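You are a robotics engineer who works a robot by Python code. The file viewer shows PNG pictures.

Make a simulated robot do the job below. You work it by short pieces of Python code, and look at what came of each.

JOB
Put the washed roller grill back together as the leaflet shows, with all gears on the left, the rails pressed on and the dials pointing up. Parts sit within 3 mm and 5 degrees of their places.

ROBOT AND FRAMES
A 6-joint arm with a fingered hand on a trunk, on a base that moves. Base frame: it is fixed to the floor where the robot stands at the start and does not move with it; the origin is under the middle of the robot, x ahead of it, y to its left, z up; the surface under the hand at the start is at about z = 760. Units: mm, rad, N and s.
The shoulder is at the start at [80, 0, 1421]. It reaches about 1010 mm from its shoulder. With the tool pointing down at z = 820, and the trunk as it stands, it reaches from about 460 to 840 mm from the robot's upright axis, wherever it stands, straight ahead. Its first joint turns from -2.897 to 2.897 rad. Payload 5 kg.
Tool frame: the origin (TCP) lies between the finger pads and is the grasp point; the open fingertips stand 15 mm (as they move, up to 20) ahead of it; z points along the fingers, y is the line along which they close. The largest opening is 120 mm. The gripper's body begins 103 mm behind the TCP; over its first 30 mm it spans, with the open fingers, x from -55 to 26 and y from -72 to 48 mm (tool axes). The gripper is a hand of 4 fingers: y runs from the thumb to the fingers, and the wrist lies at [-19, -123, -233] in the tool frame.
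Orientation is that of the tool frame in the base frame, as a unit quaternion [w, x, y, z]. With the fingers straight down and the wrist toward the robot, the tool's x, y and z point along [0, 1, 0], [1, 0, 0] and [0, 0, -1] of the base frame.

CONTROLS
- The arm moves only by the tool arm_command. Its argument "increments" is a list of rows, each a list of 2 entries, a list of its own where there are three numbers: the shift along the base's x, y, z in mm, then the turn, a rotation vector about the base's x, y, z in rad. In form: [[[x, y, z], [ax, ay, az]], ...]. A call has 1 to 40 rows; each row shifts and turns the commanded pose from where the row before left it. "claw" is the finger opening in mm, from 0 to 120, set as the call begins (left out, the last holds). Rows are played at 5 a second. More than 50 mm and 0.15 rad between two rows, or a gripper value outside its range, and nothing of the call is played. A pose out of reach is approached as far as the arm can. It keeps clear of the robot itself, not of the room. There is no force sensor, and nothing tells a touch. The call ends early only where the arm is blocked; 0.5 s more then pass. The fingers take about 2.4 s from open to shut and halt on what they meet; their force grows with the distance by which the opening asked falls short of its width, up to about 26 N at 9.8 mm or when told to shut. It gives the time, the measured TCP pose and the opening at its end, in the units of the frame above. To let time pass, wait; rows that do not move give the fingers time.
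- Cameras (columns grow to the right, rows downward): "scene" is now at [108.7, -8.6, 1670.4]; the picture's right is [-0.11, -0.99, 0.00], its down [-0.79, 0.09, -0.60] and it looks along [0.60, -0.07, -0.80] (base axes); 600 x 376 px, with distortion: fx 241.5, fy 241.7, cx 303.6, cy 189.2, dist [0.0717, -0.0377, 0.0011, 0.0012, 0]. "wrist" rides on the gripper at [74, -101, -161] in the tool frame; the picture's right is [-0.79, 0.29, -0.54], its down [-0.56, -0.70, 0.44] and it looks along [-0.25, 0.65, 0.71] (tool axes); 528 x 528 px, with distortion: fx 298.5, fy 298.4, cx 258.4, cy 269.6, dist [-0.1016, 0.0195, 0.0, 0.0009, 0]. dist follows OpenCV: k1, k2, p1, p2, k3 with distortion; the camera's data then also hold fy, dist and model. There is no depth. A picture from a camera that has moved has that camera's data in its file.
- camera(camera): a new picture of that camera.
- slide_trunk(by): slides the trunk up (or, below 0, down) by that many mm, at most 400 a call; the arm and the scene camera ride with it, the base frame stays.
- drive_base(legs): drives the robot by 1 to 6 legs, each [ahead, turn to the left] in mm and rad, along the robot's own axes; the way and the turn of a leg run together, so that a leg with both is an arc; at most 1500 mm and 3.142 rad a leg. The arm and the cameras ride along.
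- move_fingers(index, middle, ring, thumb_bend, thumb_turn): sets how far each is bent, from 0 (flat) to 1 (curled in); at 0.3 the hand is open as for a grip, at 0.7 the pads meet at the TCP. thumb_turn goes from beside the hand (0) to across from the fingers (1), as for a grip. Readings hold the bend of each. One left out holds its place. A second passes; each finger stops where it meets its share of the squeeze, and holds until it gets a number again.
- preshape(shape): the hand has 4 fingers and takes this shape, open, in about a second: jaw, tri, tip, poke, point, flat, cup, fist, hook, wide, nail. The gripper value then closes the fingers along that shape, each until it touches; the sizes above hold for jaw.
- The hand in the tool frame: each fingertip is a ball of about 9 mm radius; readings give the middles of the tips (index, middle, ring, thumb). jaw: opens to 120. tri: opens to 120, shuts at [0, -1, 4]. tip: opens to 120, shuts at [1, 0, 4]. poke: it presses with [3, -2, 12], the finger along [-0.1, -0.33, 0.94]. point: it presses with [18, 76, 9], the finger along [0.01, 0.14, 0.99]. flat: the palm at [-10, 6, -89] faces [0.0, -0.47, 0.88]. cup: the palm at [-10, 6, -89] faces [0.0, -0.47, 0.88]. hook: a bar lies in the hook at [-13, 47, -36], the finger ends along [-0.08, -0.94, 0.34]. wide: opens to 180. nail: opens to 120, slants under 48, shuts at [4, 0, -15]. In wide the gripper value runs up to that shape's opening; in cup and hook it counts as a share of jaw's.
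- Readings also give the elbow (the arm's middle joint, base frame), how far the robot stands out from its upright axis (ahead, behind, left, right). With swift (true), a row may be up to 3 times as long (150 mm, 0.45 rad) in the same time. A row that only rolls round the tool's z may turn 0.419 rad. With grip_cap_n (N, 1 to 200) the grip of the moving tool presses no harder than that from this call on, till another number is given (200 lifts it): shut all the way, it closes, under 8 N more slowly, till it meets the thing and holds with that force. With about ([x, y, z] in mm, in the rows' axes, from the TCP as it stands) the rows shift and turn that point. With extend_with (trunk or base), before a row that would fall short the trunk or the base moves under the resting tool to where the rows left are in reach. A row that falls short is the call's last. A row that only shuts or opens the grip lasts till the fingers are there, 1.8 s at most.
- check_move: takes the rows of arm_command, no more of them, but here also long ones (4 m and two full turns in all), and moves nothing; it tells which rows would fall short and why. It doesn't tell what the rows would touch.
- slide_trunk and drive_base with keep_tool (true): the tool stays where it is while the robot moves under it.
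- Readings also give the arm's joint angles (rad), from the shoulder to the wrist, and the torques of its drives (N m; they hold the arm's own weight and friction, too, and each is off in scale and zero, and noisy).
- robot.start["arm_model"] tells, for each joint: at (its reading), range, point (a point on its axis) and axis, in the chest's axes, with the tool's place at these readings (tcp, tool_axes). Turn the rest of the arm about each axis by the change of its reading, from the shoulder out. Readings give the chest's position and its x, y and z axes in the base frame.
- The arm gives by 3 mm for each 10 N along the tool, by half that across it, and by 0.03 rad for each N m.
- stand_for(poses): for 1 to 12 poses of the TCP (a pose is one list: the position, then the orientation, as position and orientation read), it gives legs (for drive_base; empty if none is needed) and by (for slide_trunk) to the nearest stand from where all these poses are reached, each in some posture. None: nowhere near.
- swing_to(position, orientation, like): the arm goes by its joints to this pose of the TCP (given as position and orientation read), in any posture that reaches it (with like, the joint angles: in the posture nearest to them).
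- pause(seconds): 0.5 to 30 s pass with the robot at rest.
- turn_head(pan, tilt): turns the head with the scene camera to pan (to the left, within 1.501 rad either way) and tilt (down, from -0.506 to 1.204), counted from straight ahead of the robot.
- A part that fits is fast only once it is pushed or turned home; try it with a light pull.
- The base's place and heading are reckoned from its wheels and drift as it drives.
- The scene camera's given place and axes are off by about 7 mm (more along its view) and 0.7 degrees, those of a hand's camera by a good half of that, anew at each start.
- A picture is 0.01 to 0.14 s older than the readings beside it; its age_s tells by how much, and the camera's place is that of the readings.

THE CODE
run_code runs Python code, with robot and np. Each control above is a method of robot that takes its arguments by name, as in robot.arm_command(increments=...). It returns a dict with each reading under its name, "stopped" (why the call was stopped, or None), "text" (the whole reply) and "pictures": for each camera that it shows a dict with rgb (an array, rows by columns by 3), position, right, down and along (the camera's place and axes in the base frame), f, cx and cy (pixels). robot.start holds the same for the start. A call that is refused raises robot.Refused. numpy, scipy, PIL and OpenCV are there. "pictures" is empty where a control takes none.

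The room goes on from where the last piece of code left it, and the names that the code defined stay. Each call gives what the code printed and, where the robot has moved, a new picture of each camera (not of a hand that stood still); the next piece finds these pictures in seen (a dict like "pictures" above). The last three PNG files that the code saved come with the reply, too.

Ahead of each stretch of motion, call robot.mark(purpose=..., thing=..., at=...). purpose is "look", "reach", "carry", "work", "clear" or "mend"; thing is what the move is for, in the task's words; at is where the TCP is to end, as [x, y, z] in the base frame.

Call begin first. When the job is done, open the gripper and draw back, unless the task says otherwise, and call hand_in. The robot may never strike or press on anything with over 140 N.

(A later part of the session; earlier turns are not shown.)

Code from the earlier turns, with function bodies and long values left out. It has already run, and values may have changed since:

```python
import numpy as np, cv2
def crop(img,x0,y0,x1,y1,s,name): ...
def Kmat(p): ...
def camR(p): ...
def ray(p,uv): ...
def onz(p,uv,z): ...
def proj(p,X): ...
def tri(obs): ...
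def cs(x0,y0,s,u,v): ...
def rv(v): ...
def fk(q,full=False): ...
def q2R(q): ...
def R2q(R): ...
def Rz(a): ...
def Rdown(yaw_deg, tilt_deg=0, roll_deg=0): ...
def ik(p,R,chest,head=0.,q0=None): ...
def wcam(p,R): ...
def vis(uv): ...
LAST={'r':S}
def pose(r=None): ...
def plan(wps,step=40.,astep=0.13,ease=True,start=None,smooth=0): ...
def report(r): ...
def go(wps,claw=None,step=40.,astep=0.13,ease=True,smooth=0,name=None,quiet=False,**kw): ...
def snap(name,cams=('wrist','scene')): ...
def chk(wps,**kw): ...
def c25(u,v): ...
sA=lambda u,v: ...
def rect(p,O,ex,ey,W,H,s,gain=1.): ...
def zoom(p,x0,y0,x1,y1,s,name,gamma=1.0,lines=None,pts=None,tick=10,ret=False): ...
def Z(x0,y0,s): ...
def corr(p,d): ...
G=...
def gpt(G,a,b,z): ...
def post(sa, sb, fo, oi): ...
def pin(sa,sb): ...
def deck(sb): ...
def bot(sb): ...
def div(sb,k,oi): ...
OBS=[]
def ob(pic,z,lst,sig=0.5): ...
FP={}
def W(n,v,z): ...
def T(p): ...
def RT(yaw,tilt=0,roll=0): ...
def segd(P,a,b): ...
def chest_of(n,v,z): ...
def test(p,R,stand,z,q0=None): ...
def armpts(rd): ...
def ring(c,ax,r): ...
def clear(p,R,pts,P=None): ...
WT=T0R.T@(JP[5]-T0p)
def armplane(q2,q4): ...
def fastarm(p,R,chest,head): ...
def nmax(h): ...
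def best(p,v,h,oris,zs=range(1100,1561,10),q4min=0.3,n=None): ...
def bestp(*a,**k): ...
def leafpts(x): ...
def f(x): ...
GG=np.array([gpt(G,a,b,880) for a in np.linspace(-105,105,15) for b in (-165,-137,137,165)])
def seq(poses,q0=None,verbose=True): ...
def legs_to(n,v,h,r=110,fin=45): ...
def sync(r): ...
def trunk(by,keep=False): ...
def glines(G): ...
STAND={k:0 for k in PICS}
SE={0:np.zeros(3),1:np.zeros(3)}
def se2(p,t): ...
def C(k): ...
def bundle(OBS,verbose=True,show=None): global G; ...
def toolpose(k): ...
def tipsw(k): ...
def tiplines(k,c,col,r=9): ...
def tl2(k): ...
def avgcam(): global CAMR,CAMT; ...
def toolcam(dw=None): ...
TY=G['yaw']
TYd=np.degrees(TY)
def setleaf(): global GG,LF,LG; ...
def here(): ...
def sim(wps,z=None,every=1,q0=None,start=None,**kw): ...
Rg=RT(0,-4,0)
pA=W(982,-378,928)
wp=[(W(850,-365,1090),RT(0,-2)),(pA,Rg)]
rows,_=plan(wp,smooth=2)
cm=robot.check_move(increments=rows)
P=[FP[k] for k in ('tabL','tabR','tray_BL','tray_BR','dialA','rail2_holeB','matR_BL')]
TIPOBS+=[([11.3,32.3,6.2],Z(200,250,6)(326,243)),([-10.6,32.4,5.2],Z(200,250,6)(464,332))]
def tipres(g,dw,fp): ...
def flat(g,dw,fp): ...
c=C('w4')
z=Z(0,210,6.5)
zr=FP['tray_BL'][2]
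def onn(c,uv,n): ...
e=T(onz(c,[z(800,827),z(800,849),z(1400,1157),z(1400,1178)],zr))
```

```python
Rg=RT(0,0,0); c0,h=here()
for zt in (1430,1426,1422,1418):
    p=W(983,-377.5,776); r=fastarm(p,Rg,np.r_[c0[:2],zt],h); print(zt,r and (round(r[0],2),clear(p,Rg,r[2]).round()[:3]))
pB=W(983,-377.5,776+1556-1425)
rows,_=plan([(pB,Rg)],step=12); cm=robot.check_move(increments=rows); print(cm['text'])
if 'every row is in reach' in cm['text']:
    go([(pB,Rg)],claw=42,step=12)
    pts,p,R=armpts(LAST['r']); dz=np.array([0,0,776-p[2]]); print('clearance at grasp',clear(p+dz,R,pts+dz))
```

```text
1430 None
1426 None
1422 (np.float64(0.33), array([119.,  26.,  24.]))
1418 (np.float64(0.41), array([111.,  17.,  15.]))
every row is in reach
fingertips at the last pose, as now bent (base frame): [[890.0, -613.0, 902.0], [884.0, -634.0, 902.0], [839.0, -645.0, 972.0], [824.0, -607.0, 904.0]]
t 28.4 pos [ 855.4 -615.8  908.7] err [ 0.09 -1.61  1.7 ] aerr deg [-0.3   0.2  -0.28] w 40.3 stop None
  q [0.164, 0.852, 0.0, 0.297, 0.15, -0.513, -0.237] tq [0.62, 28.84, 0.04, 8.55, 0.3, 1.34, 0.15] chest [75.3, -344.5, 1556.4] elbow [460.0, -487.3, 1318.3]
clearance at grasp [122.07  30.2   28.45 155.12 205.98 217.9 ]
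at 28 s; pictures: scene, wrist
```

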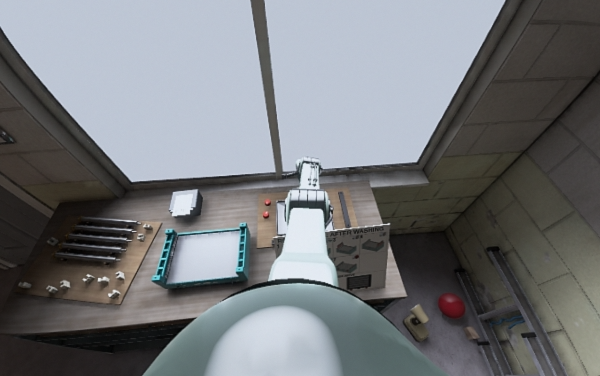

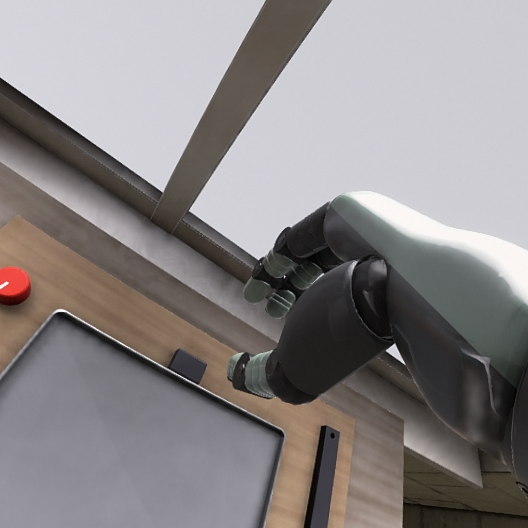

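```python
robot.mark(purpose='reach',thing='drip tray',at=W(983,-377.5,776).tolist())
r=trunk(-105); snap('5'); print(r['fingertips'],T(r['position']))
c=C('w5'); zt=FP['tabL'][2]
tabl=[W(995.9,-360.2,zt),W(995.9,-395.2,zt),W(972.5,-395.2,zt),W(972.5,-360.2,zt),W(995.9,-360.2,zt)]
zoom(c,130,240,340,430,6.5,'a.png',0.7,lines=[tabl,[W(969.3,-300,775),W(969.3,-450,775)]]+tiplines('w5',c,(255,255,0)))
```

```text
t 30.1 pos [ 855.6 -615.3  804.2] err [ 0.29 -1.11  1.9 ] aerr deg [-0.3   0.2  -0.28] w 40.8 stop None
  q [0.162, 0.869, 0.0, 0.26, 0.154, -0.492, -0.243] tq [0.62, 28.54, -0.22, 7.98, 0.3, 1.3, 0.11] chest [75.5, -344.0, 1451.7] elbow [462.7, -493.8, 1217.5]
[[11.4, 29.9, 5.1], [-10.9, 29.9, 4.8], [-33.3, -8.1, -64.8], [-0.2, -31.5, 4.2]] [ 983.56 -378.5   804.2 ]
at 30 s; pictures: scene, wrist, a.png
```

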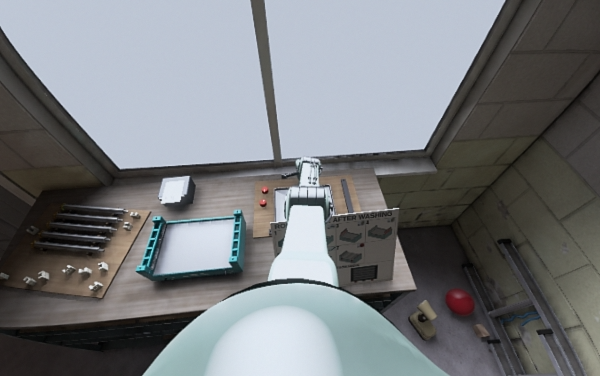

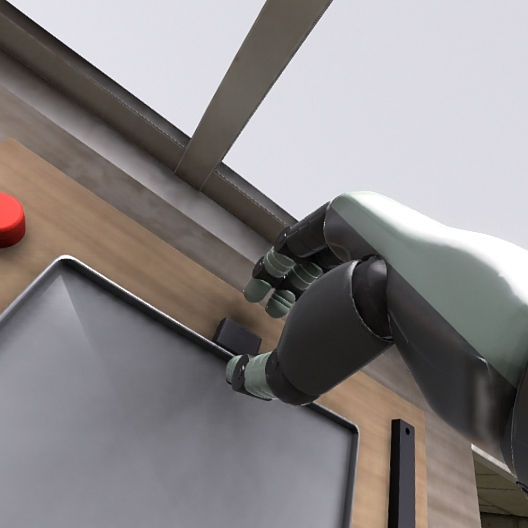

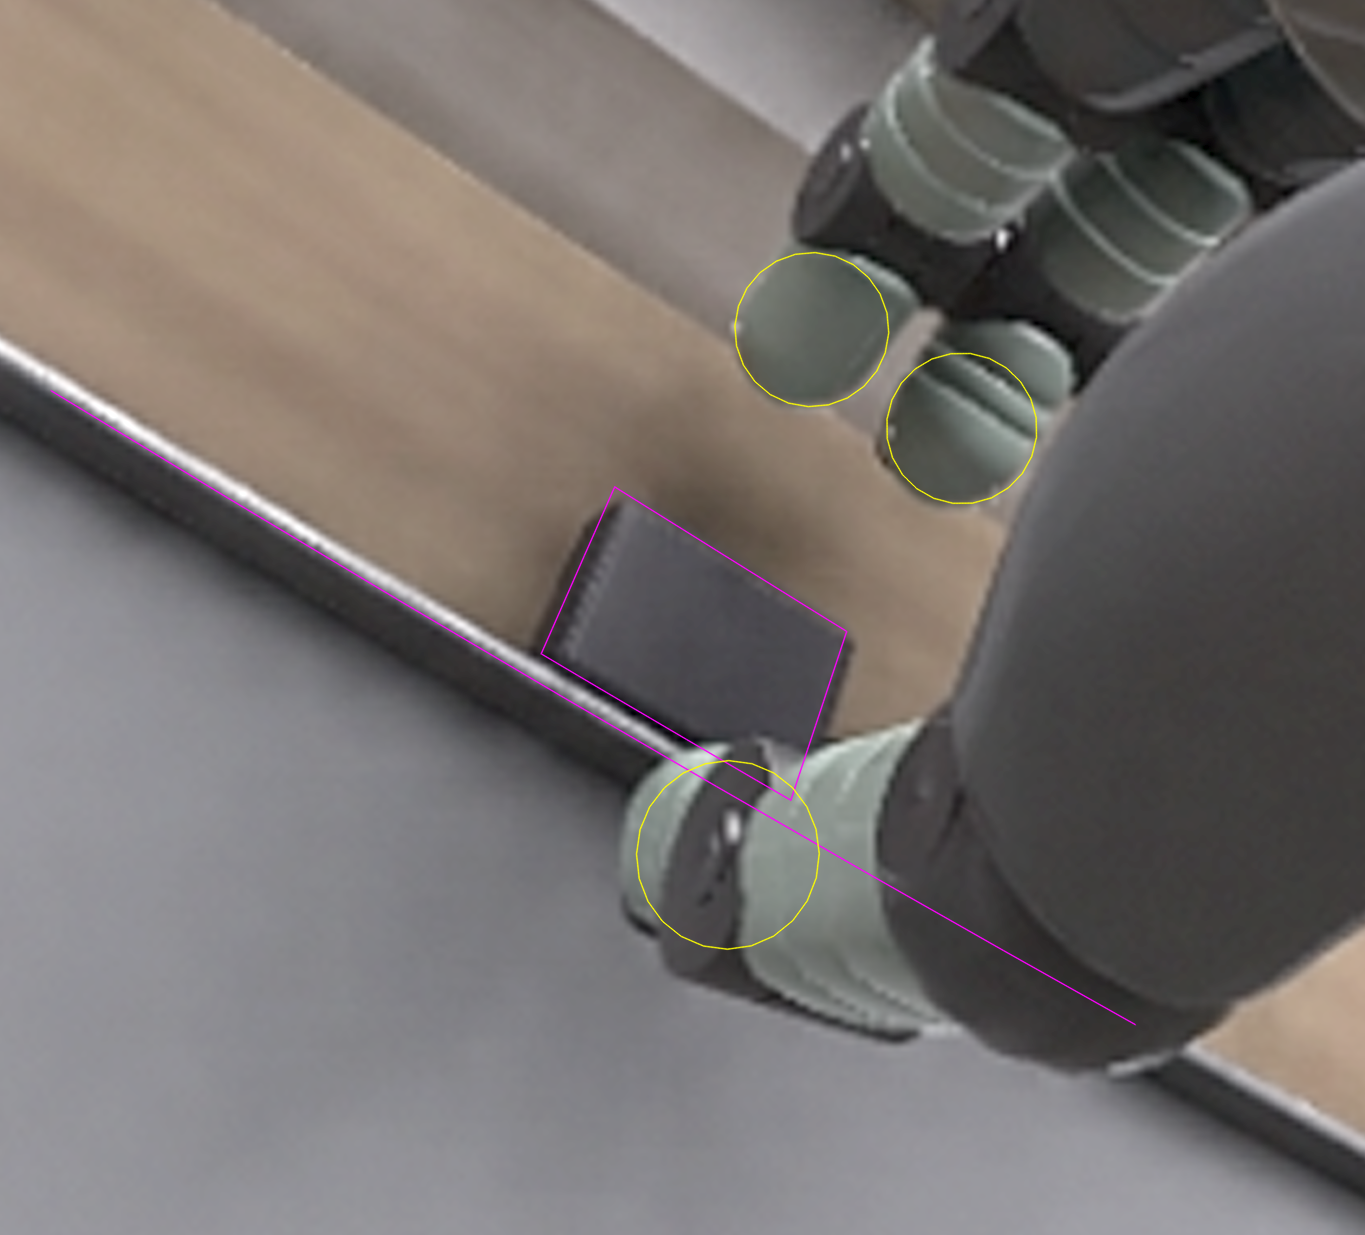

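```python
STAND['w5']=STAND['s5']=1
zoom(c,0,120,130,290,7,'a.png',0.7,pts=P); zoom(c,320,380,440,470,9,'b.png',0.7,pts=P+[FP['matR_BR']])
```

```text
at 30 s; pictures: a.png, b.png
```

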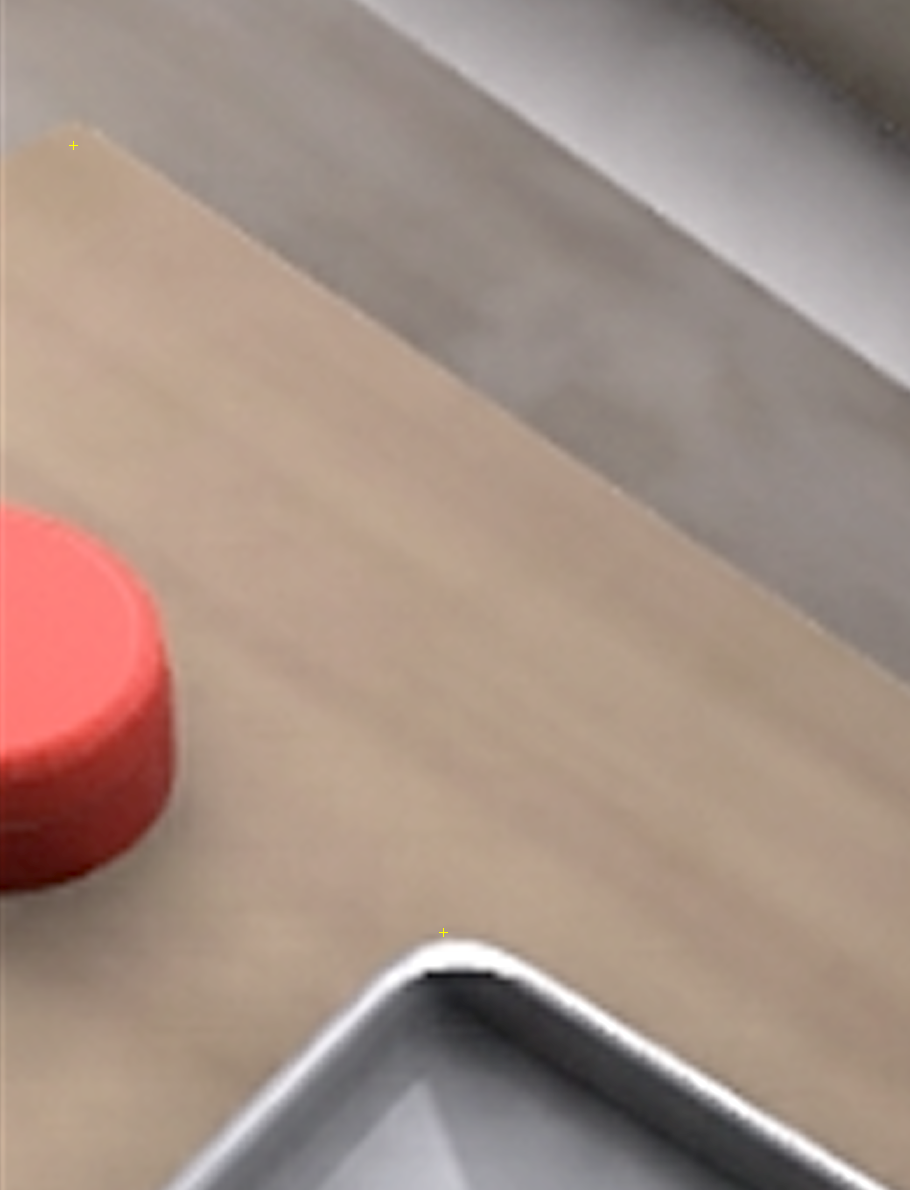

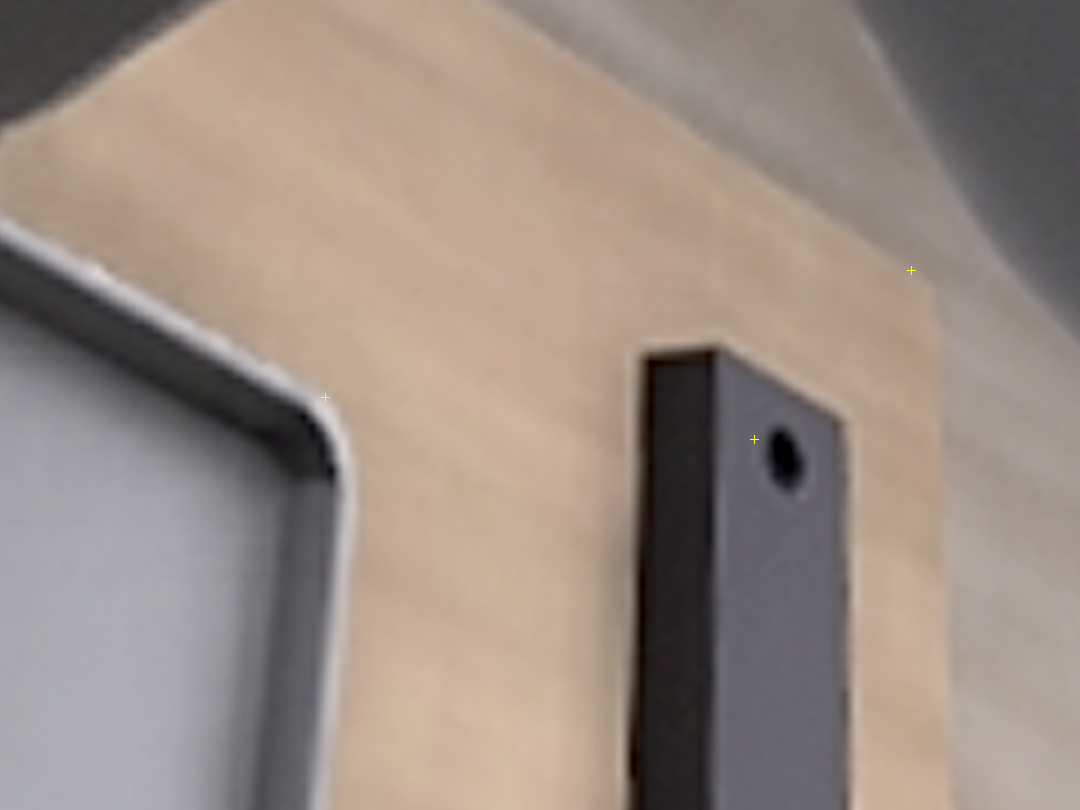

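```python
ob('w5',Z(0,120,7),[('matR_BL',(75,120)),('tray_BL',(450,922))]); ob('w5',Z(320,380,9),[('tray_BR',(360,425)),('rail2_holeB',(784,458)),('matR_BR',(932,285))]); ob('w5',Z(130,240,6.5),[('tabL',(625,497)),('tabR',(854,642))])
avgcam(); bundle(OBS,show=['ta','tr','matR','lf','rail','dial']); setleaf()
c=C('w5'); z=Z(130,240,6.5); zr=FP['tray_BL'][2]
print(T(onz(c,[z(300,513),z(300,537)],zr)),T(onz(c,[z(300,592)],FP['matR_BL'][2]+1.5)))
print(T(tipsw('w5')))
```

```text
{'gx': 687.1, 'gy': -132.8, 'yaw': -0.2592, 'z0': 765.9, 'A': 104.3, 'Bo': 164.6, 'Bi': 137.2, 'PL': 18.1, 'zp': 875.6, 'zpin': 882.9, 'zd': 817.9, 'zw': 859.7, 'pitch': 36.1, 'pa': 29.2, 'pb': 15.4}
sd [1.69 1.04 0.   1.92 0.32 0.4  0.35 0.28 1.55 1.57 1.81 1.58 0.2  0.57 0.35]
dw [-0.37 -1.12 -7.14] [-0.16 -0.18  0.42] sd [0.5  0.55 1.39] [0.11 0.1  0.12]
ds [3.22 0.62 1.62] [-0.32  0.26  0.57]
SE {0: (array([3.17, 2.82]), np.float64(-1.16)), 1: (array([0., 0.]), np.float64(0.0))}
s0 0.27 1.1@25 | s3 0.37 1.0@3 | w0 0.53 1.8@25 | w1 0.38 1.0@1 | w2 0.36 0.6@2 | w3 0.27 0.7@12 | w4 0.21 0.5@5 | w5 0.15 0.3@0
dialA [ 882.93 -438.08  783.37] T [ 965.1  -200.14  783.37] sd [1.34 1.02 1.8 ]
dialB [ 815.59 -411.33  783.57] T [ 893.18 -191.32  783.57] sd [1.48 1.22 1.82]
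lfBL [ 419.87 -376.46  753.7 ] T [ 501.54 -257.82  753.7 ] sd [1.76 2.6  6.84]
lfTL [ 563.13 -405.45 1022.63] T [ 647.47 -249.58 1022.63] sd [1.03 1.   1.85]
lfTR [ 473.19 -815.5  1022.38] T [ 664.34 -669.04 1022.38] sd [1.82 2.99 1.95]
matR_BL [ 958.98 -406.34  763.58] T [1030.64 -150.16  763.58] sd [1.54 1.09 1.77]
matR_BR [ 837.31 -871.78  763.38] T [1030.83 -631.25  763.38] sd [1.35 2.41 1.86]
matR_FL [ 669.37 -329.82  763.19] T [ 731.08 -149.51  763.19] sd [1.41 1.15 1.86]
matR_FR [ 547.53 -794.91  763.37] T [ 731.03 -630.29  763.37] sd [1.44 2.16 1.88]
rail1_holeL [ 666.39 -407.74  774.79] T [ 747.94 -225.63  774.79] sd [1.39 1.16 2.1 ]
rail1_holeR [ 617.98 -592.57  774.79] T [ 747.93 -416.71  774.79] sd [1.33 1.54 2.16]
rail2_holeB [ 811.13 -814.9   774.81] T [ 991.1  -582.85  774.81] sd [1.22 2.25 2.09]
rail2_holeF [ 626.79 -767.24  774.81] T [ 800.7  -583.45  774.81] sd [3.43 3.51 2.14]
tabL [ 870.82 -600.7   776.64] T [ 994.59 -360.52  776.64] sd [1.29 1.18 2.08]
tabR [ 861.98 -634.12  776.64] T [ 994.5  -395.09  776.64] sd [1.25 1.3  2.08]
tray_BL [ 876.36 -481.99  777.37] T [ 969.87 -244.28  777.37] sd [1.28 0.96 1.79]
tray_BR [ 807.78 -740.67  777.35] T [ 969.06 -511.89  777.35] sd [1.13 1.55 1.83]
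tray_FL [ 694.63 -433.93  777.19] T [ 781.89 -243.81  777.19] sd [1.51 1.24 1.85]
[[ 971.15 -328.06  777.37]
 [ 968.8  -329.3   777.37]] [[ 968.88 -334.01  765.08]]
[[1013.5  -367.27  798.97]
 [1013.39 -389.57  799.4 ]
 [ 975.43 -411.37  869.21]
 [ 952.05 -378.57  800.07]]
at 30 s; pictures: none, as the robot has not moved
```

```python
r=trunk(-26); print(r['fingertips'],T(r['position'])); snap('6',('wrist',))
c=C('w6'); zoom(c,170,240,340,430,6.5,'a.png',0.7,lines=tiplines('w6',c,(255,255,0)))
```

```text
t 31.1 pos [ 857.5 -617.3  787.6] err [ 2.19 -3.11 12.9 ] aerr deg [ 0.01  0.73 -0.44] w 42.9 stop None
  q [0.162, 0.885, 0.0, 0.257, 0.15, -0.518, -0.236] tq [1.23, 18.6, -0.46, 2.58, -0.59, 0.25, -0.06] chest [74.9, -343.8, 1424.1] elbow [466.1, -490.9, 1197.7]
[[11.4, 29.9, 5.1], [-10.9, 29.9, 4.8], [-33.3, -8.1, -64.8], [-0.1, -33.9, 4.5]] [ 985.9  -379.95  787.6 ]
at 31 s; pictures: scene, wrist, a.png
```

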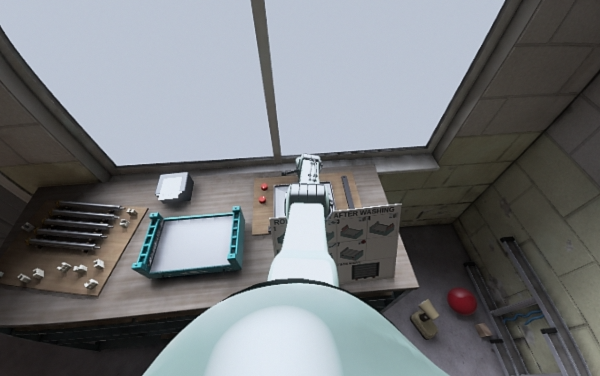

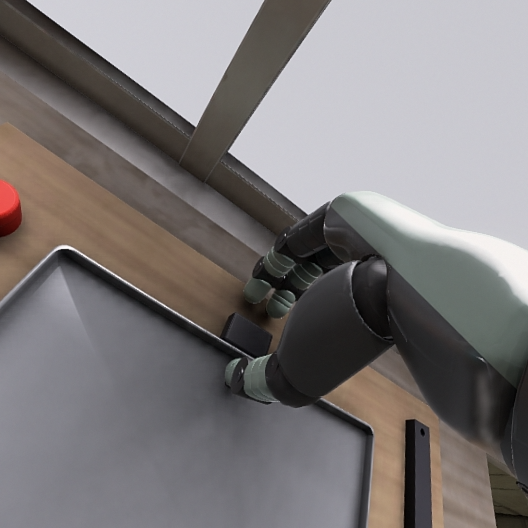

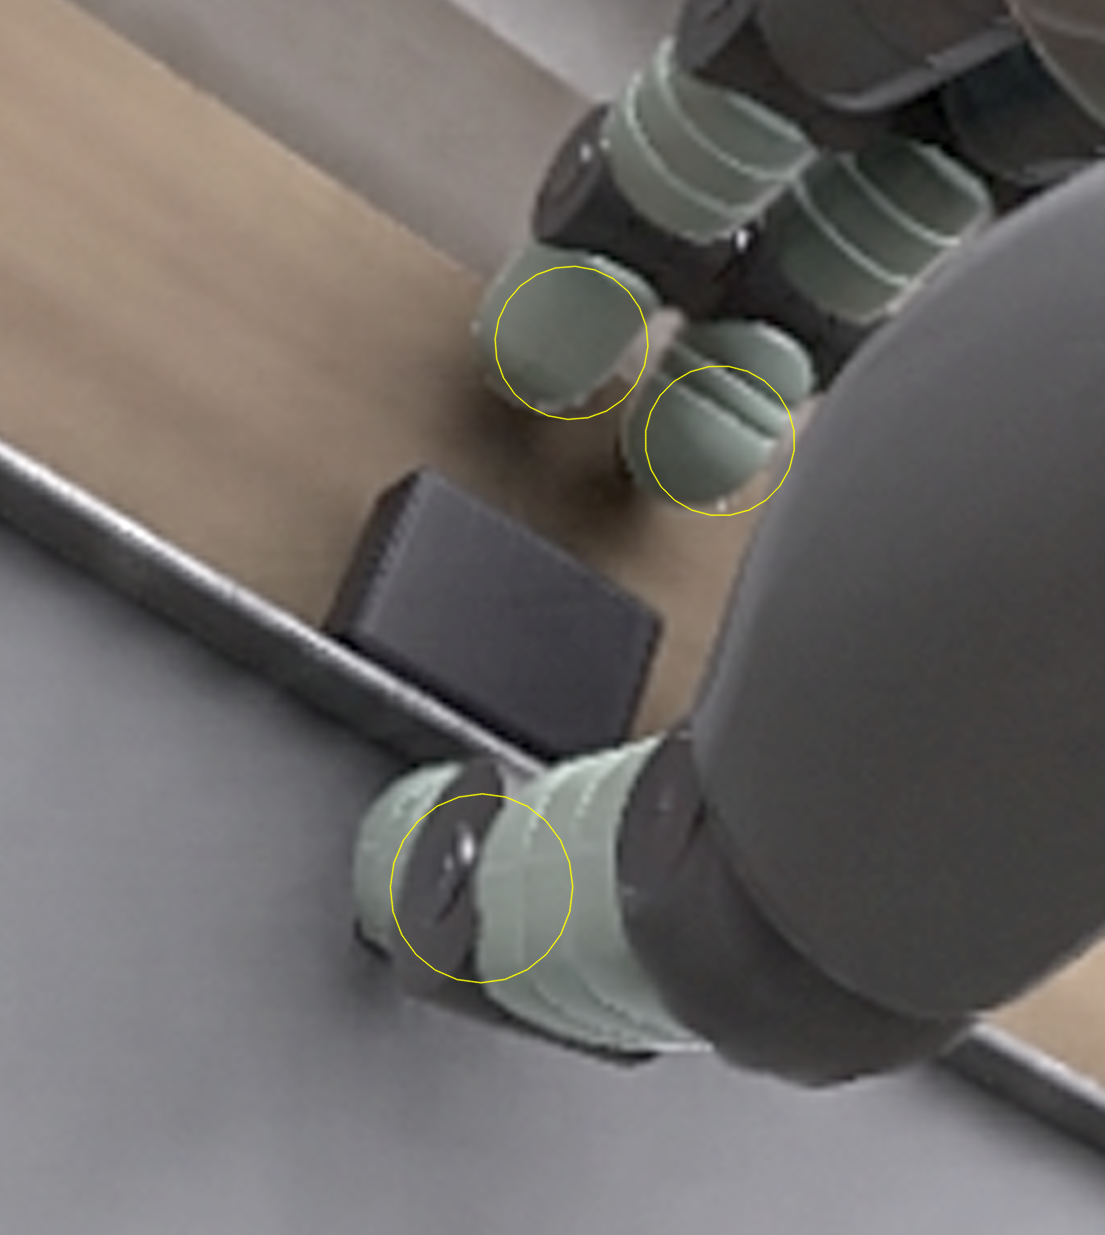

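```python
robot.mark(purpose='mend',thing='drip tray',at=W(983,-377.5,908).tolist())
r=trunk(130); snap('7',('wrist',)); STAND['w6']=STAND['w7']=1
pg=W(985,-377.8,779)
for v in (-100,-60,-20,20):
  for roll in (-8,-14,-20):
    R=RT(-90,0,roll); out=[]
    for z in range(1100,1400,20):
        r=fastarm(pg,R,W(160,v,z),TY)
        if r is None or r[0]<0.45: continue
        cl=min(clear(pg+[0,0,dz],R,r[2]+[0,0,dz]).min() for dz in (0,20,40,60,90))
        out.append((z,round(r[0],2),round(r[1],2),round(cl),round(clear(pg,R,r[2],GG).min())))
    print(v,roll,T(pg+R@WT).round(),[tuple(float(a) for a in o) for o in out[::2]])
```

```text
t 33.3 pos [ 855.7 -615.9  905.7] err [ 0.39 -1.71 -0.1 ] aerr deg [-0.3   0.2  -0.28] w 42.0 stop None
  q [0.164, 0.866, 0.0, 0.26, 0.155, -0.492, -0.244] tq [0.79, 29.25, -0.25, 8.39, 0.07, 1.12, 0.24] chest [75.8, -344.5, 1555.2] elbow [461.7, -492.1, 1319.7]
-100 -8 [ 998. -255. 1012.] []
-100 -14 [1022. -255. 1010.] []
-100 -20 [1046. -255. 1005.] []
-60 -8 [ 998. -255. 1012.] []
-60 -14 [1022. -255. 1010.] []
-60 -20 [1046. -255. 1005.] []
-20 -8 [ 998. -255. 1012.] []
-20 -14 [1022. -255. 1010.] []
-20 -20 [1046. -255. 1005.] []
20 -8 [ 998. -255. 1012.] []
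20 -14 [1022. -255. 1010.] []
20 -20 [1046. -255. 1005.] []
at 33 s; pictures: scene, wrist
```

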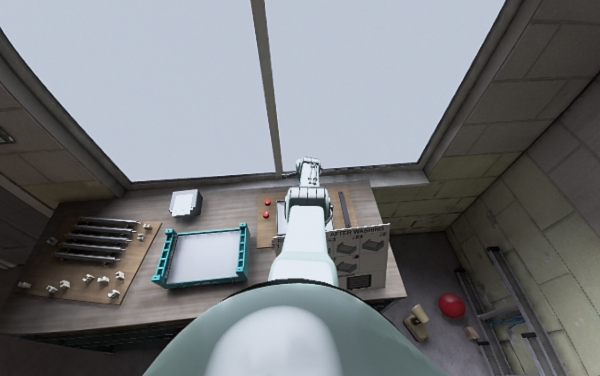

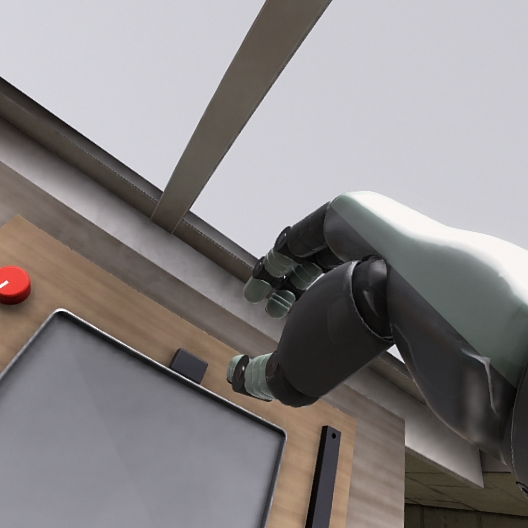

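```python
pg=W(986.5,-377.8,778)
for v in (-80,-40,0):
  for roll in (10,16,22):
    R=RT(-90,0,roll); out=[]
    for z in range(1120,1400,20):
        r=fastarm(pg,R,W(160,v,z),TY)
        if r is None or r[0]<0.45: continue
        cl=min(clear(pg+[0,0,dz],R,r[2]+[0,0,dz]).min() for dz in (0,20,40,60,90))
        out.append((z,round(r[0],2),round(r[1],2),round(cl),round(clear(pg,R,r[2],GG).min())))
    print(v,roll,T(pg+R@WT).round(),[tuple(float(a) for a in o) for o in out[::2]])
Rg=RT(-90,0,16); st=(160,-30,0)
ps=[(pg,Rg,st,1200),(pg+[0,0,200],Rg,st,1400),(W(900,-200,1020),Rz(0.3)@Rg,st,1500)]
for a,(n,v) in zip((45,70,95,120,150,180),((780,-30),(690,40),(620,70),(550,70),(470,60),(390,44))):
    ps.append((W(n,v,1000),Rz(np.radians(a))@Rg,st,1560))
for n in (385,450,520,585): ps.append((W(n,44,833),Rz(np.pi)@Rg,st,1560))
_=seq(ps,np.array([0.3,0.8,0,0.8,-1,-1,1]))
```

```text
-80 10 [ 927. -255. 1004.] [(1120.0, 0.8, 1.51, 13.0, 24.0), (1160.0, 0.73, 1.43, 12.0, 51.0), (1200.0, 0.62, 1.34, 12.0, 80.0)]
-80 16 [ 904. -255.  997.] [(1120.0, 0.97, 1.49, 10.0, 1.0), (1160.0, 0.91, 1.42, 8.0, 21.0), (1200.0, 0.83, 1.33, 8.0, 50.0), (1240.0, 0.71, 1.23, 9.0, 77.0), (1280.0, 0.51, 1.1, 9.0, 108.0)]
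-80 22 [ 881. -255.  987.] [(1120.0, 1.1, 1.45, 10.0, -3.0), (1160.0, 1.04, 1.37, 7.0, 9.0), (1200.0, 0.97, 1.29, 5.0, 32.0), (1240.0, 0.86, 1.2, 4.0, 57.0), (1280.0, 0.72, 1.09, 5.0, 80.0), (1320.0, 0.49, 0.95, 5.0, 115.0)]
-40 10 [ 927. -255. 1004.] [(1120.0, 0.7, 1.44, 26.0, 32.0), (1160.0, 0.61, 1.35, 26.0, 64.0)]
-40 16 [ 904. -255.  997.] [(1120.0, 0.89, 1.43, 22.0, -2.0), (1160.0, 0.82, 1.35, 23.0, 25.0), (1200.0, 0.72, 1.26, 22.0, 58.0), (1240.0, 0.57, 1.14, 22.0, 84.0)]
-40 22 [ 881. -255.  987.] [(1120.0, 1.03, 1.39, 22.0, -16.0), (1160.0, 0.97, 1.31, 18.0, 4.0), (1200.0, 0.88, 1.23, 19.0, 34.0), (1240.0, 0.77, 1.13, 18.0, 58.0), (1280.0, 0.6, 1.0, 18.0, 86.0)]
0 10 [ 927. -255. 1004.] [(1120.0, 0.52, 1.33, 40.0, 55.0)]
0 16 [ 904. -255.  997.] [(1120.0, 0.77, 1.35, 35.0, 9.0), (1160.0, 0.69, 1.26, 35.0, 42.0), (1200.0, 0.56, 1.16, 35.0, 68.0)]
0 22 [ 881. -255.  987.] [(1120.0, 0.93, 1.32, 31.0, -17.0), (1160.0, 0.86, 1.24, 30.0, 12.0), (1200.0, 0.77, 1.15, 30.0, 40.0), (1240.0, 0.62, 1.04, 31.0, 66.0)]
[ 986. -378.  778.] 1200 [ 0.33  0.97  0.69 -0.56 -1.24  1.41] e 0.0 leaf 32 grill 59 elbow [ 580. -145. 1004.]
[ 986. -378.  978.] 1400 [ 0.33  0.97  0.69 -0.56 -1.24  1.41] e 0.0 leaf 120 grill 247 elbow [ 580. -145. 1204.]
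[ 900. -200. 1020.] 1500 [ 0.14  0.47  1.46 -0.47 -1.42  1.17] e 0.0 leaf 180 grill 191 elbow [ 456.  -61. 1154.]
[ 780.  -30. 1000.] 1560 [-0.07  0.05  1.82 -0.33 -1.26  0.95] e 0.0 leaf 179 grill 157 elbow [ 299.  -26. 1155.]
[ 690.   40. 1000.] 1560 [-0.11 -0.16  2.04 -0.08 -1.19  0.56] e 0.0 leaf 213 grill 175 elbow [ 213.  -33. 1152.]
[ 620.   70. 1000.] 1560 [-0.03 -0.27  2.13  0.28 -1.22  0.02] e 0.0 leaf 235 grill 185 elbow [ 168.  -32. 1157.]
[ 550.   70. 1000.] 1560 [ 0.13 -0.32  2.17  0.58 -1.46 -0.51] e 0.0 leaf 240 grill 187 elbow [ 151.  -18. 1161.]
[ 470.   60. 1000.] 1560 [ 0.24 -0.32  2.17  0.72 -1.83 -0.99] e 0.0 leaf 245 grill 202 elbow [ 152.   -9. 1161.]
[ 390.   44. 1000.] 1560 [ 0.14 -0.39  2.2   0.67 -2.01 -1.37] e 28.0 leaf 276 grill 235 elbow [ 121.  -13. 1169.]
[385.  44. 833.] 1560 [ 0.21 -0.32  1.68  0.58 -1.74 -1.7 ] e 0.0 leaf 191 grill 137 elbow [ 151.  -11. 1161.]
[450.  44. 833.] 1560 [ 0.17 -0.17  1.55  0.6  -1.74 -1.65] e 0.0 leaf 154 grill 92 elbow [ 210.  -25. 1152.]
[520.  44. 833.] 1560 [ 0.13  0.    1.38  0.61 -1.72 -1.62] e 0.0 leaf 127 grill 65 elbow [ 279.  -35. 1153.]
[585.  44. 833.] 1560 [ 0.11  0.17  1.17  0.61 -1.68 -1.63] e 0.0 leaf 122 grill 64 elbow [ 347.  -42. 1166.]
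at 33 s; pictures: none, as the robot has not moved
```

```python
robot.mark(purpose='mend',thing='drip tray',at=W(986.5,-377.8,900).tolist())
wp=[(W(930,-400,1000),RT(-25,0,4)),(W(790,-520,1140),RT(-90,0,16))]
sim(wp,smooth=2); rows,_=plan(wp,smooth=2); cm=robot.check_move(increments=rows); print(cm['text'])
if 'every row is in reach' in cm['text']:
    go(wp,smooth=2)
    x,y,hd=LAST['r']['robot x, y, heading']; n0,v0,_=T([x,y,0]); h0=hd-TY; print(n0,v0,np.degrees(h0))
    r=robot.drive_base(legs=[[-60,0],[0,np.pi/2-h0],[-15-v0-30,0],[47.1,-np.pi/2],[162-(n0-30),0]]); sync(r)
    r=robot.preshape(shape='tip'); LAST['r']=r; print(r['text']); snap('8')
```

```text
14 rows; max err 0.0 leaf 123 grill 254 elbow z 1185 qmin [ 0.15  0.34  0.68 -0.6  -1.77 -0.11] qmax [ 0.21  0.69  1.85  0.08 -0.72  1.23] end [ 0.21  0.36  1.85 -0.6  -1.77  1.23]
every row is in reach
fingertips at the last pose, as now bent (base frame): [[637.0, -736.0, 1139.0], [616.0, -731.0, 1133.0], [587.0, -684.0, 1195.0], [641.0, -674.0, 1138.0]]
t 36.9 pos [ 632.7 -704.  1140.1] err [ 0.19 -0.84  0.1 ] aerr deg [ 0.13  0.1  -0.17] w 42.0 stop None
  q [0.209, 0.358, 0.0, 1.854, -0.6, -1.772, 1.229] tq [0.6, 20.33, -0.39, 7.58, -1.14, 0.93, 0.11] chest [75.4, -344.3, 1555.2] elbow [315.9, -439.0, 1188.9]
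159.6403934180064 -315.55298253913577 1.495607728462759
49.6 stop None pos [ 703.6 -434.7 1140.5] [ 790.77 -242.29 1140.5 ] base [157.5, -65.1, -0.248] chest [155.2, -65.0, 1554.1] q [0.209, 0.358, 0.0, 1.852, -0.602, -1.773, 1.227]
time: 50.5
position: [703.4, -434.4, 1140.7]
orientation: [0.019, 0.981, -0.139, 0.137]
width: 111.5
shape: tip
bend: [0.31, 0.92, 0.95, 0.31, 0.98]
fingertips: [[0.9, 67.0, 3.6], [-12.3, -4.4, -52.9], [-33.3, -8.1, -64.8], [0.0, -69.5, 2.2]]
joint angles: [0.209, 0.358, 0.0, 1.854, -0.6, -1.773, 1.227]
joint torques: [0.85, 19.36, -0.67, 8.08, -1.03, 1.05, 0.19]
elbow: [394.1, -162.8, 1185.8]
trunk travel left (down, up): [-834.0, 6.0]
robot x, y, heading: [157.3, -65.1, -0.248]
stands out: [666.0, 296.0, 338.0, 338.0]
chest position: [155.2, -64.8, 1554.1]
chest axes: [[0.969, -0.2471, -0.0003], [0.2471, 0.969, 0.0], [0.0003, -0.0001, 1.0]]
head pan, tilt: [-0.11, 0.925]
at 51 s; pictures: scene, wrist
```

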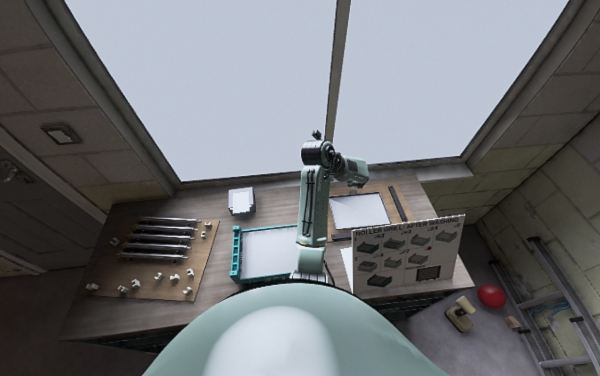

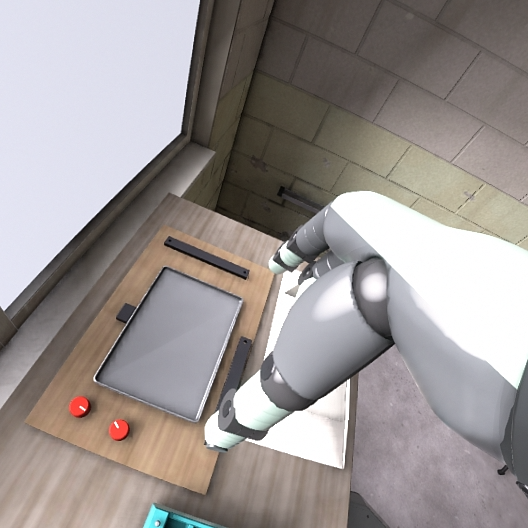

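```python
STAND['w8']=STAND['s8']=2; SE[2]=np.zeros(3)
c=C('w8'); names=[k for k in FP]
zoom(c,10,210,290,528,4.4,'a.png',0.9,pts=[FP[k] for k in names],lines=glines(G))
zoom(C('s8'),170,170,480,320,4.8,'b.png',0.8,pts=[FP[k] for k in names],lines=glines(G))
```

```text
at 51 s; pictures: a.png, b.png
```

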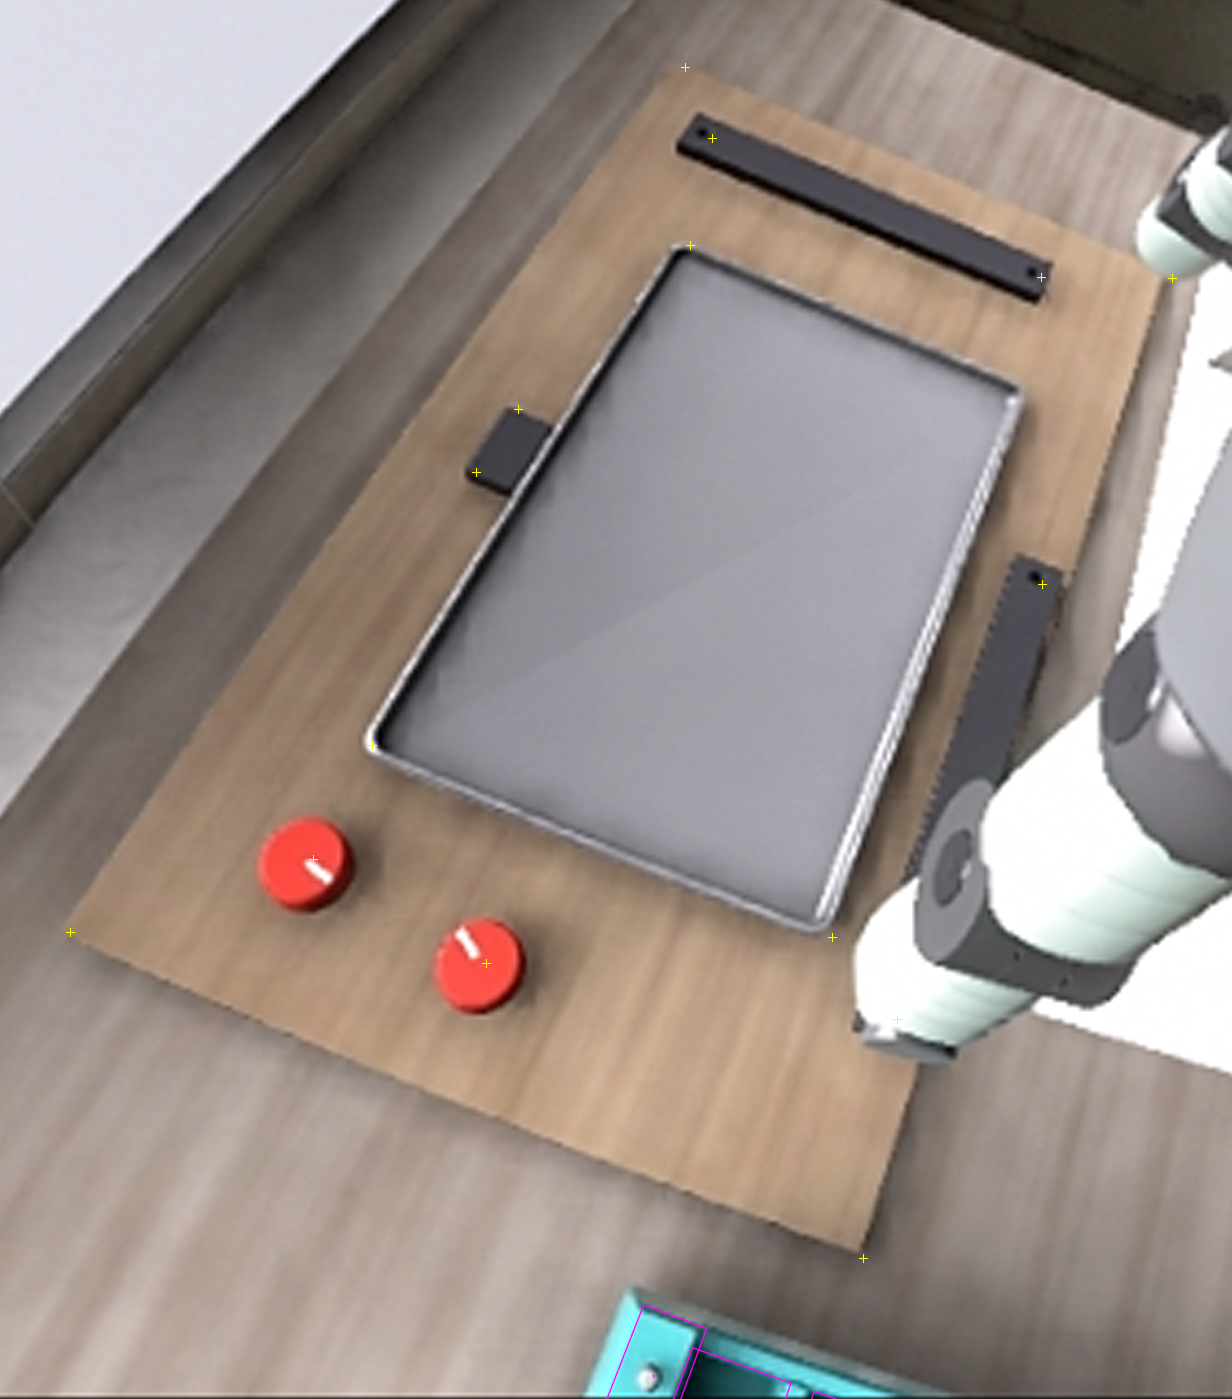

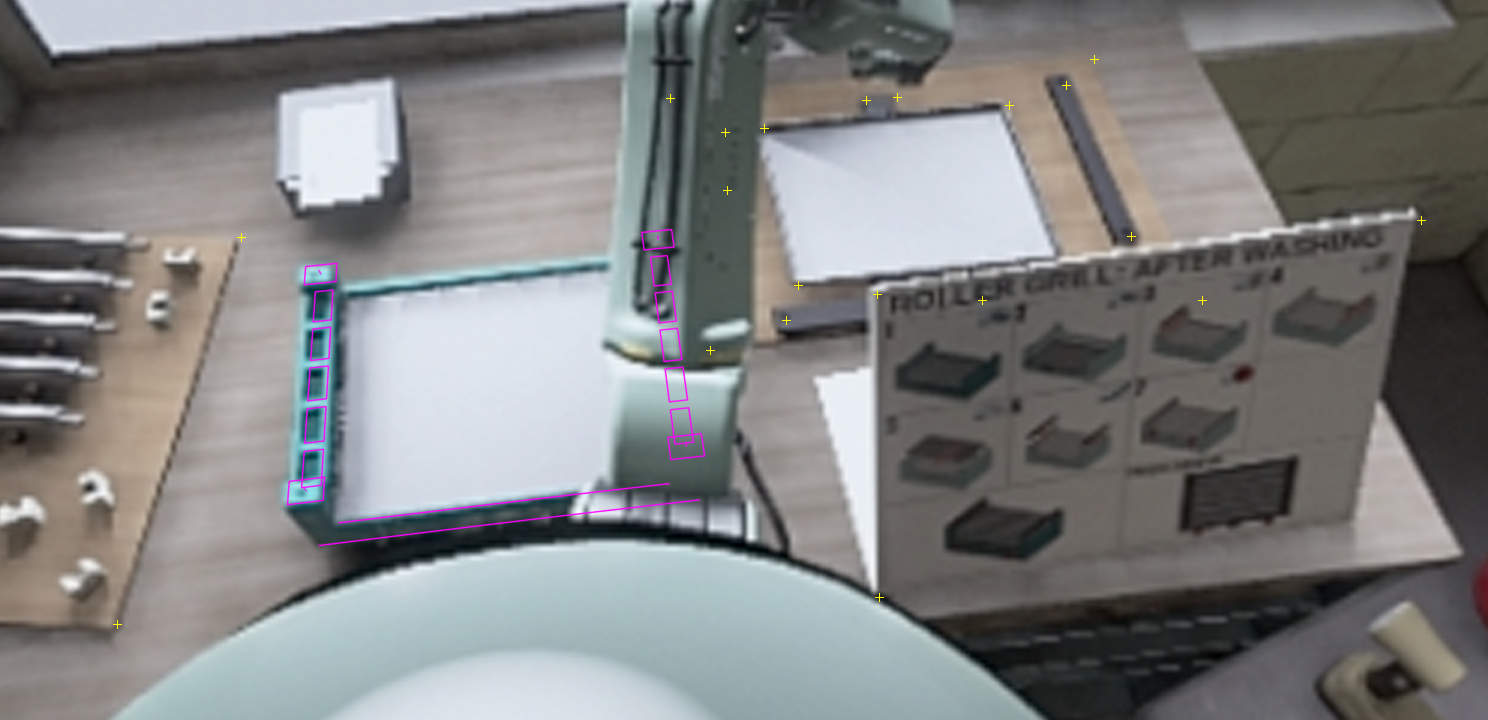

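```python
ob('w8',Z(10,210,4.4),[('matR_BR',(675,64)),('matR_BL',(66,933)),('matR_FL',(860,1250)),('tray_BR',(680,242)),('tray_BL',(363,745)),('tray_FL',(827,936)),('tray_FR',(1027,390)),('tabR',(510,406)),('tabL',(466,470)),('dialA',(305,862)),('dialB',(479,966)),('rail2_holeB',(703,133)),('rail2_holeF',(1032,271)),('rail1_holeR',(1035,577)),(pin(1,-1),(648,1377))])
ob('s8',Z(170,170,4.8),[('matL_BR',(236,239)),('matL_FR',(113,627)),('tray_BR',(1002,103)),('tray_FL',(793,283)),('lfTL',(868,290)),('lfTR',(1416,213)),(pin(1,1),(316,272)),(pin(-1,1),(301,492)),(deck(1),(335,523))],0.7)
CUR=2; avgcam(); bundle(OBS,show=['ta','tr','matR','lf','rail','dial'])
def retable():
    global TY,TYd
    TY=G['yaw']; TYd=np.degrees(TY); setleaf(); print('TY',TYd,'grill',T([G['gx'],G['gy'],0]),'chest',T(LAST['r']['chest position']))
retable()
for k in ('tabL','tabR','tray_BL','tray_BR','tray_FL','tray_FR','lfTL'): print(k,T(FP[k]))
```

```text
{'gx': 687.0, 'gy': -131.9, 'yaw': -0.2516, 'z0': 765.9, 'A': 104.3, 'Bo': 164.7, 'Bi': 137.3, 'PL': 18.1, 'zp': 875.7, 'zpin': 883.0, 'zd': 818.1, 'zw': 859.9, 'pitch': 36.1, 'pa': 29.2, 'pb': 15.4}
sd [1.48 1.35 0.   1.85 0.31 0.39 0.34 0.28 1.48 1.5  1.74 1.52 0.2  0.56 0.35]
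dw [ 0.08 -1.22 -7.21] [-0.23 -0.18  0.41] sd [0.48 0.53 1.36] [0.1  0.1  0.12]
ds [4.14 0.46 0.8 ] [-0.33  0.28  0.59]
SE {0: (array([ 2.08, -1.12]), np.float64(-0.72)), 1: (array([-1.02, -4.38]), np.float64(0.46)), 2: (array([0., 0.]), np.float64(0.0))}
s0 0.27 1.1@25 | s3 0.37 1.0@3 | s8 0.32 0.9@4 | w0 0.54 1.8@25 | w1 0.38 1.1@36 | w2 0.38 0.6@2 | w3 0.27 0.8@12 | w4 0.23 0.5@5 | w5 0.17 0.4@0 | w8 0.21 0.5@2
dialA [ 885.15 -435.66  783.38] T [ 966.64 -197.23  783.38] sd [1.39 1.59 1.73]
dialB [ 817.64 -409.1   783.61] T [ 894.6  -188.64  783.61] sd [1.37 1.56 1.75]
lfBL [ 421.19 -376.83  755.87] T [ 502.91 -257.84  755.87] sd [1.91 2.84 6.69]
lfTL [ 565.41 -405.58 1022.43] T [ 649.71 -249.12 1022.43] sd [1.38 1.59 1.79]
lfTR [ 478.26 -817.65 1022.13] T [ 669.78 -669.83 1022.13] sd [2.31 3.14 1.9 ]
matR_BL [ 960.42 -403.8   764.14] T [1031.38 -147.34  764.14] sd [1.49 1.65 1.67]
matR_BR [ 842.72 -869.45  763.95] T [1035.47 -627.62  763.95] sd [1.96 2.62 1.76]
matR_FL [ 670.55 -329.76  763.76] T [ 732.21 -149.15  763.76] sd [1.39 1.49 1.75]
matR_FR [ 552.54 -795.26  763.94] T [ 735.97 -629.36  763.94] sd [2.05 2.39 1.78]
rail1_holeL [ 668.35 -407.2   774.93] T [ 749.7  -224.61  774.93] sd [1.49 1.59 1.97]
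rail1_holeR [ 621.52 -592.88  774.93] T [ 751.43 -416.1   774.93] sd [1.56 1.84 2.02]
rail2_holeB [ 816.24 -813.49  774.94] T [ 995.69 -580.19  774.94] sd [1.81 2.53 1.96]
rail2_holeF [ 631.96 -767.62  774.94] T [ 805.79 -582.5   774.94] sd [2.04 2.57 2.02]
tabL [ 874.28 -598.54  776.93] T [ 997.38 -357.55  776.93] sd [1.53 1.82 2.  ]
tabR [ 865.63 -632.05  776.95] T [ 997.5  -392.16  776.95] sd [1.55 1.91 2.  ]
tray_BL [ 878.94 -479.78  777.57] T [ 971.81 -241.49  777.57] sd [1.39 1.6  1.71]
tray_BR [ 812.31 -739.    777.61] T [ 973.02 -509.13  777.61] sd [1.65 2.07 1.76]
tray_FL [ 696.68 -432.75  777.45] T [ 783.58 -242.16  777.45] sd [1.41 1.56 1.77]
tray_FR [ 631.31 -691.18  777.55] T [ 785.8  -508.72  777.55] sd [1.94 2.36 1.8 ]
TY -14.413804627849904 grill [698.22  43.26   0.  ] chest [ 166.45  -24.13 1554.1 ]
tabL [ 995.75 -362.07  776.93]
tabR [ 995.71 -396.68  776.95]
tray_BL [ 970.7  -245.89  777.57]
tray_BR [ 970.7  -513.53  777.61]
tray_FL [ 782.47 -245.71  777.45]
tray_FR [ 783.49 -512.27  777.55]
lfTL [ 648.57 -252.07 1022.43]
at 51 s; pictures: none, as the robot has not moved
```

```python
Rg=RT(-90,0,16); pg=W(986,-379.4,778.5); c0,h=here(); zt=1185
for dz in (0,20,35,60,90,130):
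    r=fastarm(pg+[0,0,dz],Rg,np.r_[c0[:2],zt+dz],h); print(dz,round(r[0],2),clear(pg+[0,0,dz],Rg,r[2]).round(),clear(pg+[0,0,dz],Rg,r[2],GG).round())
robot.mark(purpose='reach',thing='drip tray',at=pg.tolist())
wp=[(pg+[0,0,c0[2]-zt],Rg)]; sim(wp)
go(wp,claw=52)
r=trunk(zt+35-LAST['r']['chest position'][2]); snap('9'); print(r['fingertips'],T(r['position']))
pts,p,R=armpts(r); print(clear(p,R,pts).round())
def tablines():
    a,b=T(FP['tabL']),T(FP['tabR']); z=a[2]
    return [[W(*a),W(*b),W(b[0]-23,b[1],z),W(a[0]-23,a[1],z),W(*a)],[W(*a),W(a[0],a[1],764)],[FP['tray_BL'],FP['tray_BR']]]
c=C('w9'); zoom(c,130,240,340,430,6.5,'a.png',0.7,lines=tablines()+tiplines('w9',c,(255,255,0)))
```

```text
0 0.77 [ 58.  39.  51. 203. 227. 284.] [ 42.  44.  51. 151. 168. 211.]
20 0.77 [ 61.  35.  45. 202. 222. 280.] [ 61.  62.  68. 163. 174. 218.]
35 0.77 [ 64.  32.  40. 202. 219. 278.] [ 76.  75.  81. 172. 180. 224.]
60 0.77 [ 70.  29.  36. 204. 216. 276.] [101.  98. 104. 188. 191. 235.]
90 0.77 [ 78.  34.  41. 210. 216. 277.] [130. 126. 132. 207. 207. 251.]
130 0.77 [ 97.  55.  61. 220. 221. 282.] [170. 164. 170. 232. 232. 275.]
8 rows; max err 0.0 leaf 185 grill 290 elbow z 1194 qmin [ 0.22  0.4   0.77 -0.59 -1.75  1.23] qmax [ 0.34  0.96  1.79 -0.53 -1.28  1.36] end [ 0.34  0.96  0.77 -0.54 -1.28  1.36]
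t 52.8 pos [ 861.2 -614.9 1147.7] err [ 0.68 -2.    0.1 ] aerr deg [-0.    0.36 -0.09] w 52.1 stop None
  q [0.344, 0.97, 0.0, 0.745, -0.545, -1.276, 1.365] tq [0.67, 31.78, -0.39, 9.3, -1.24, 0.83, 0.21] chest [154.8, -64.7, 1554.1] elbow [527.0, -284.5, 1358.1]
t 57.0 pos [ 861.4 -613.9  815. ] err [ 0.88 -1.   -1.2 ] aerr deg [-0.13  0.26 -0.11] w 52.1 stop None
  q [0.342, 0.967, 0.0, 0.745, -0.548, -1.271, 1.37] tq [0.68, 32.11, 0.15, 9.55, -1.29, 0.81, 0.15] chest [155.2, -64.1, 1222.7] elbow [526.3, -282.6, 1023.2]
[[-0.3, 33.6, 5.1], [-12.2, -4.3, -56.7], [-33.3, -8.1, -64.8], [-0.4, -35.6, 4.1]] [ 987.1  -380.15  815.  ]
[ 65.  31.  40. 205. 221. 280.]
at 57 s; pictures: scene, wrist, a.png
```

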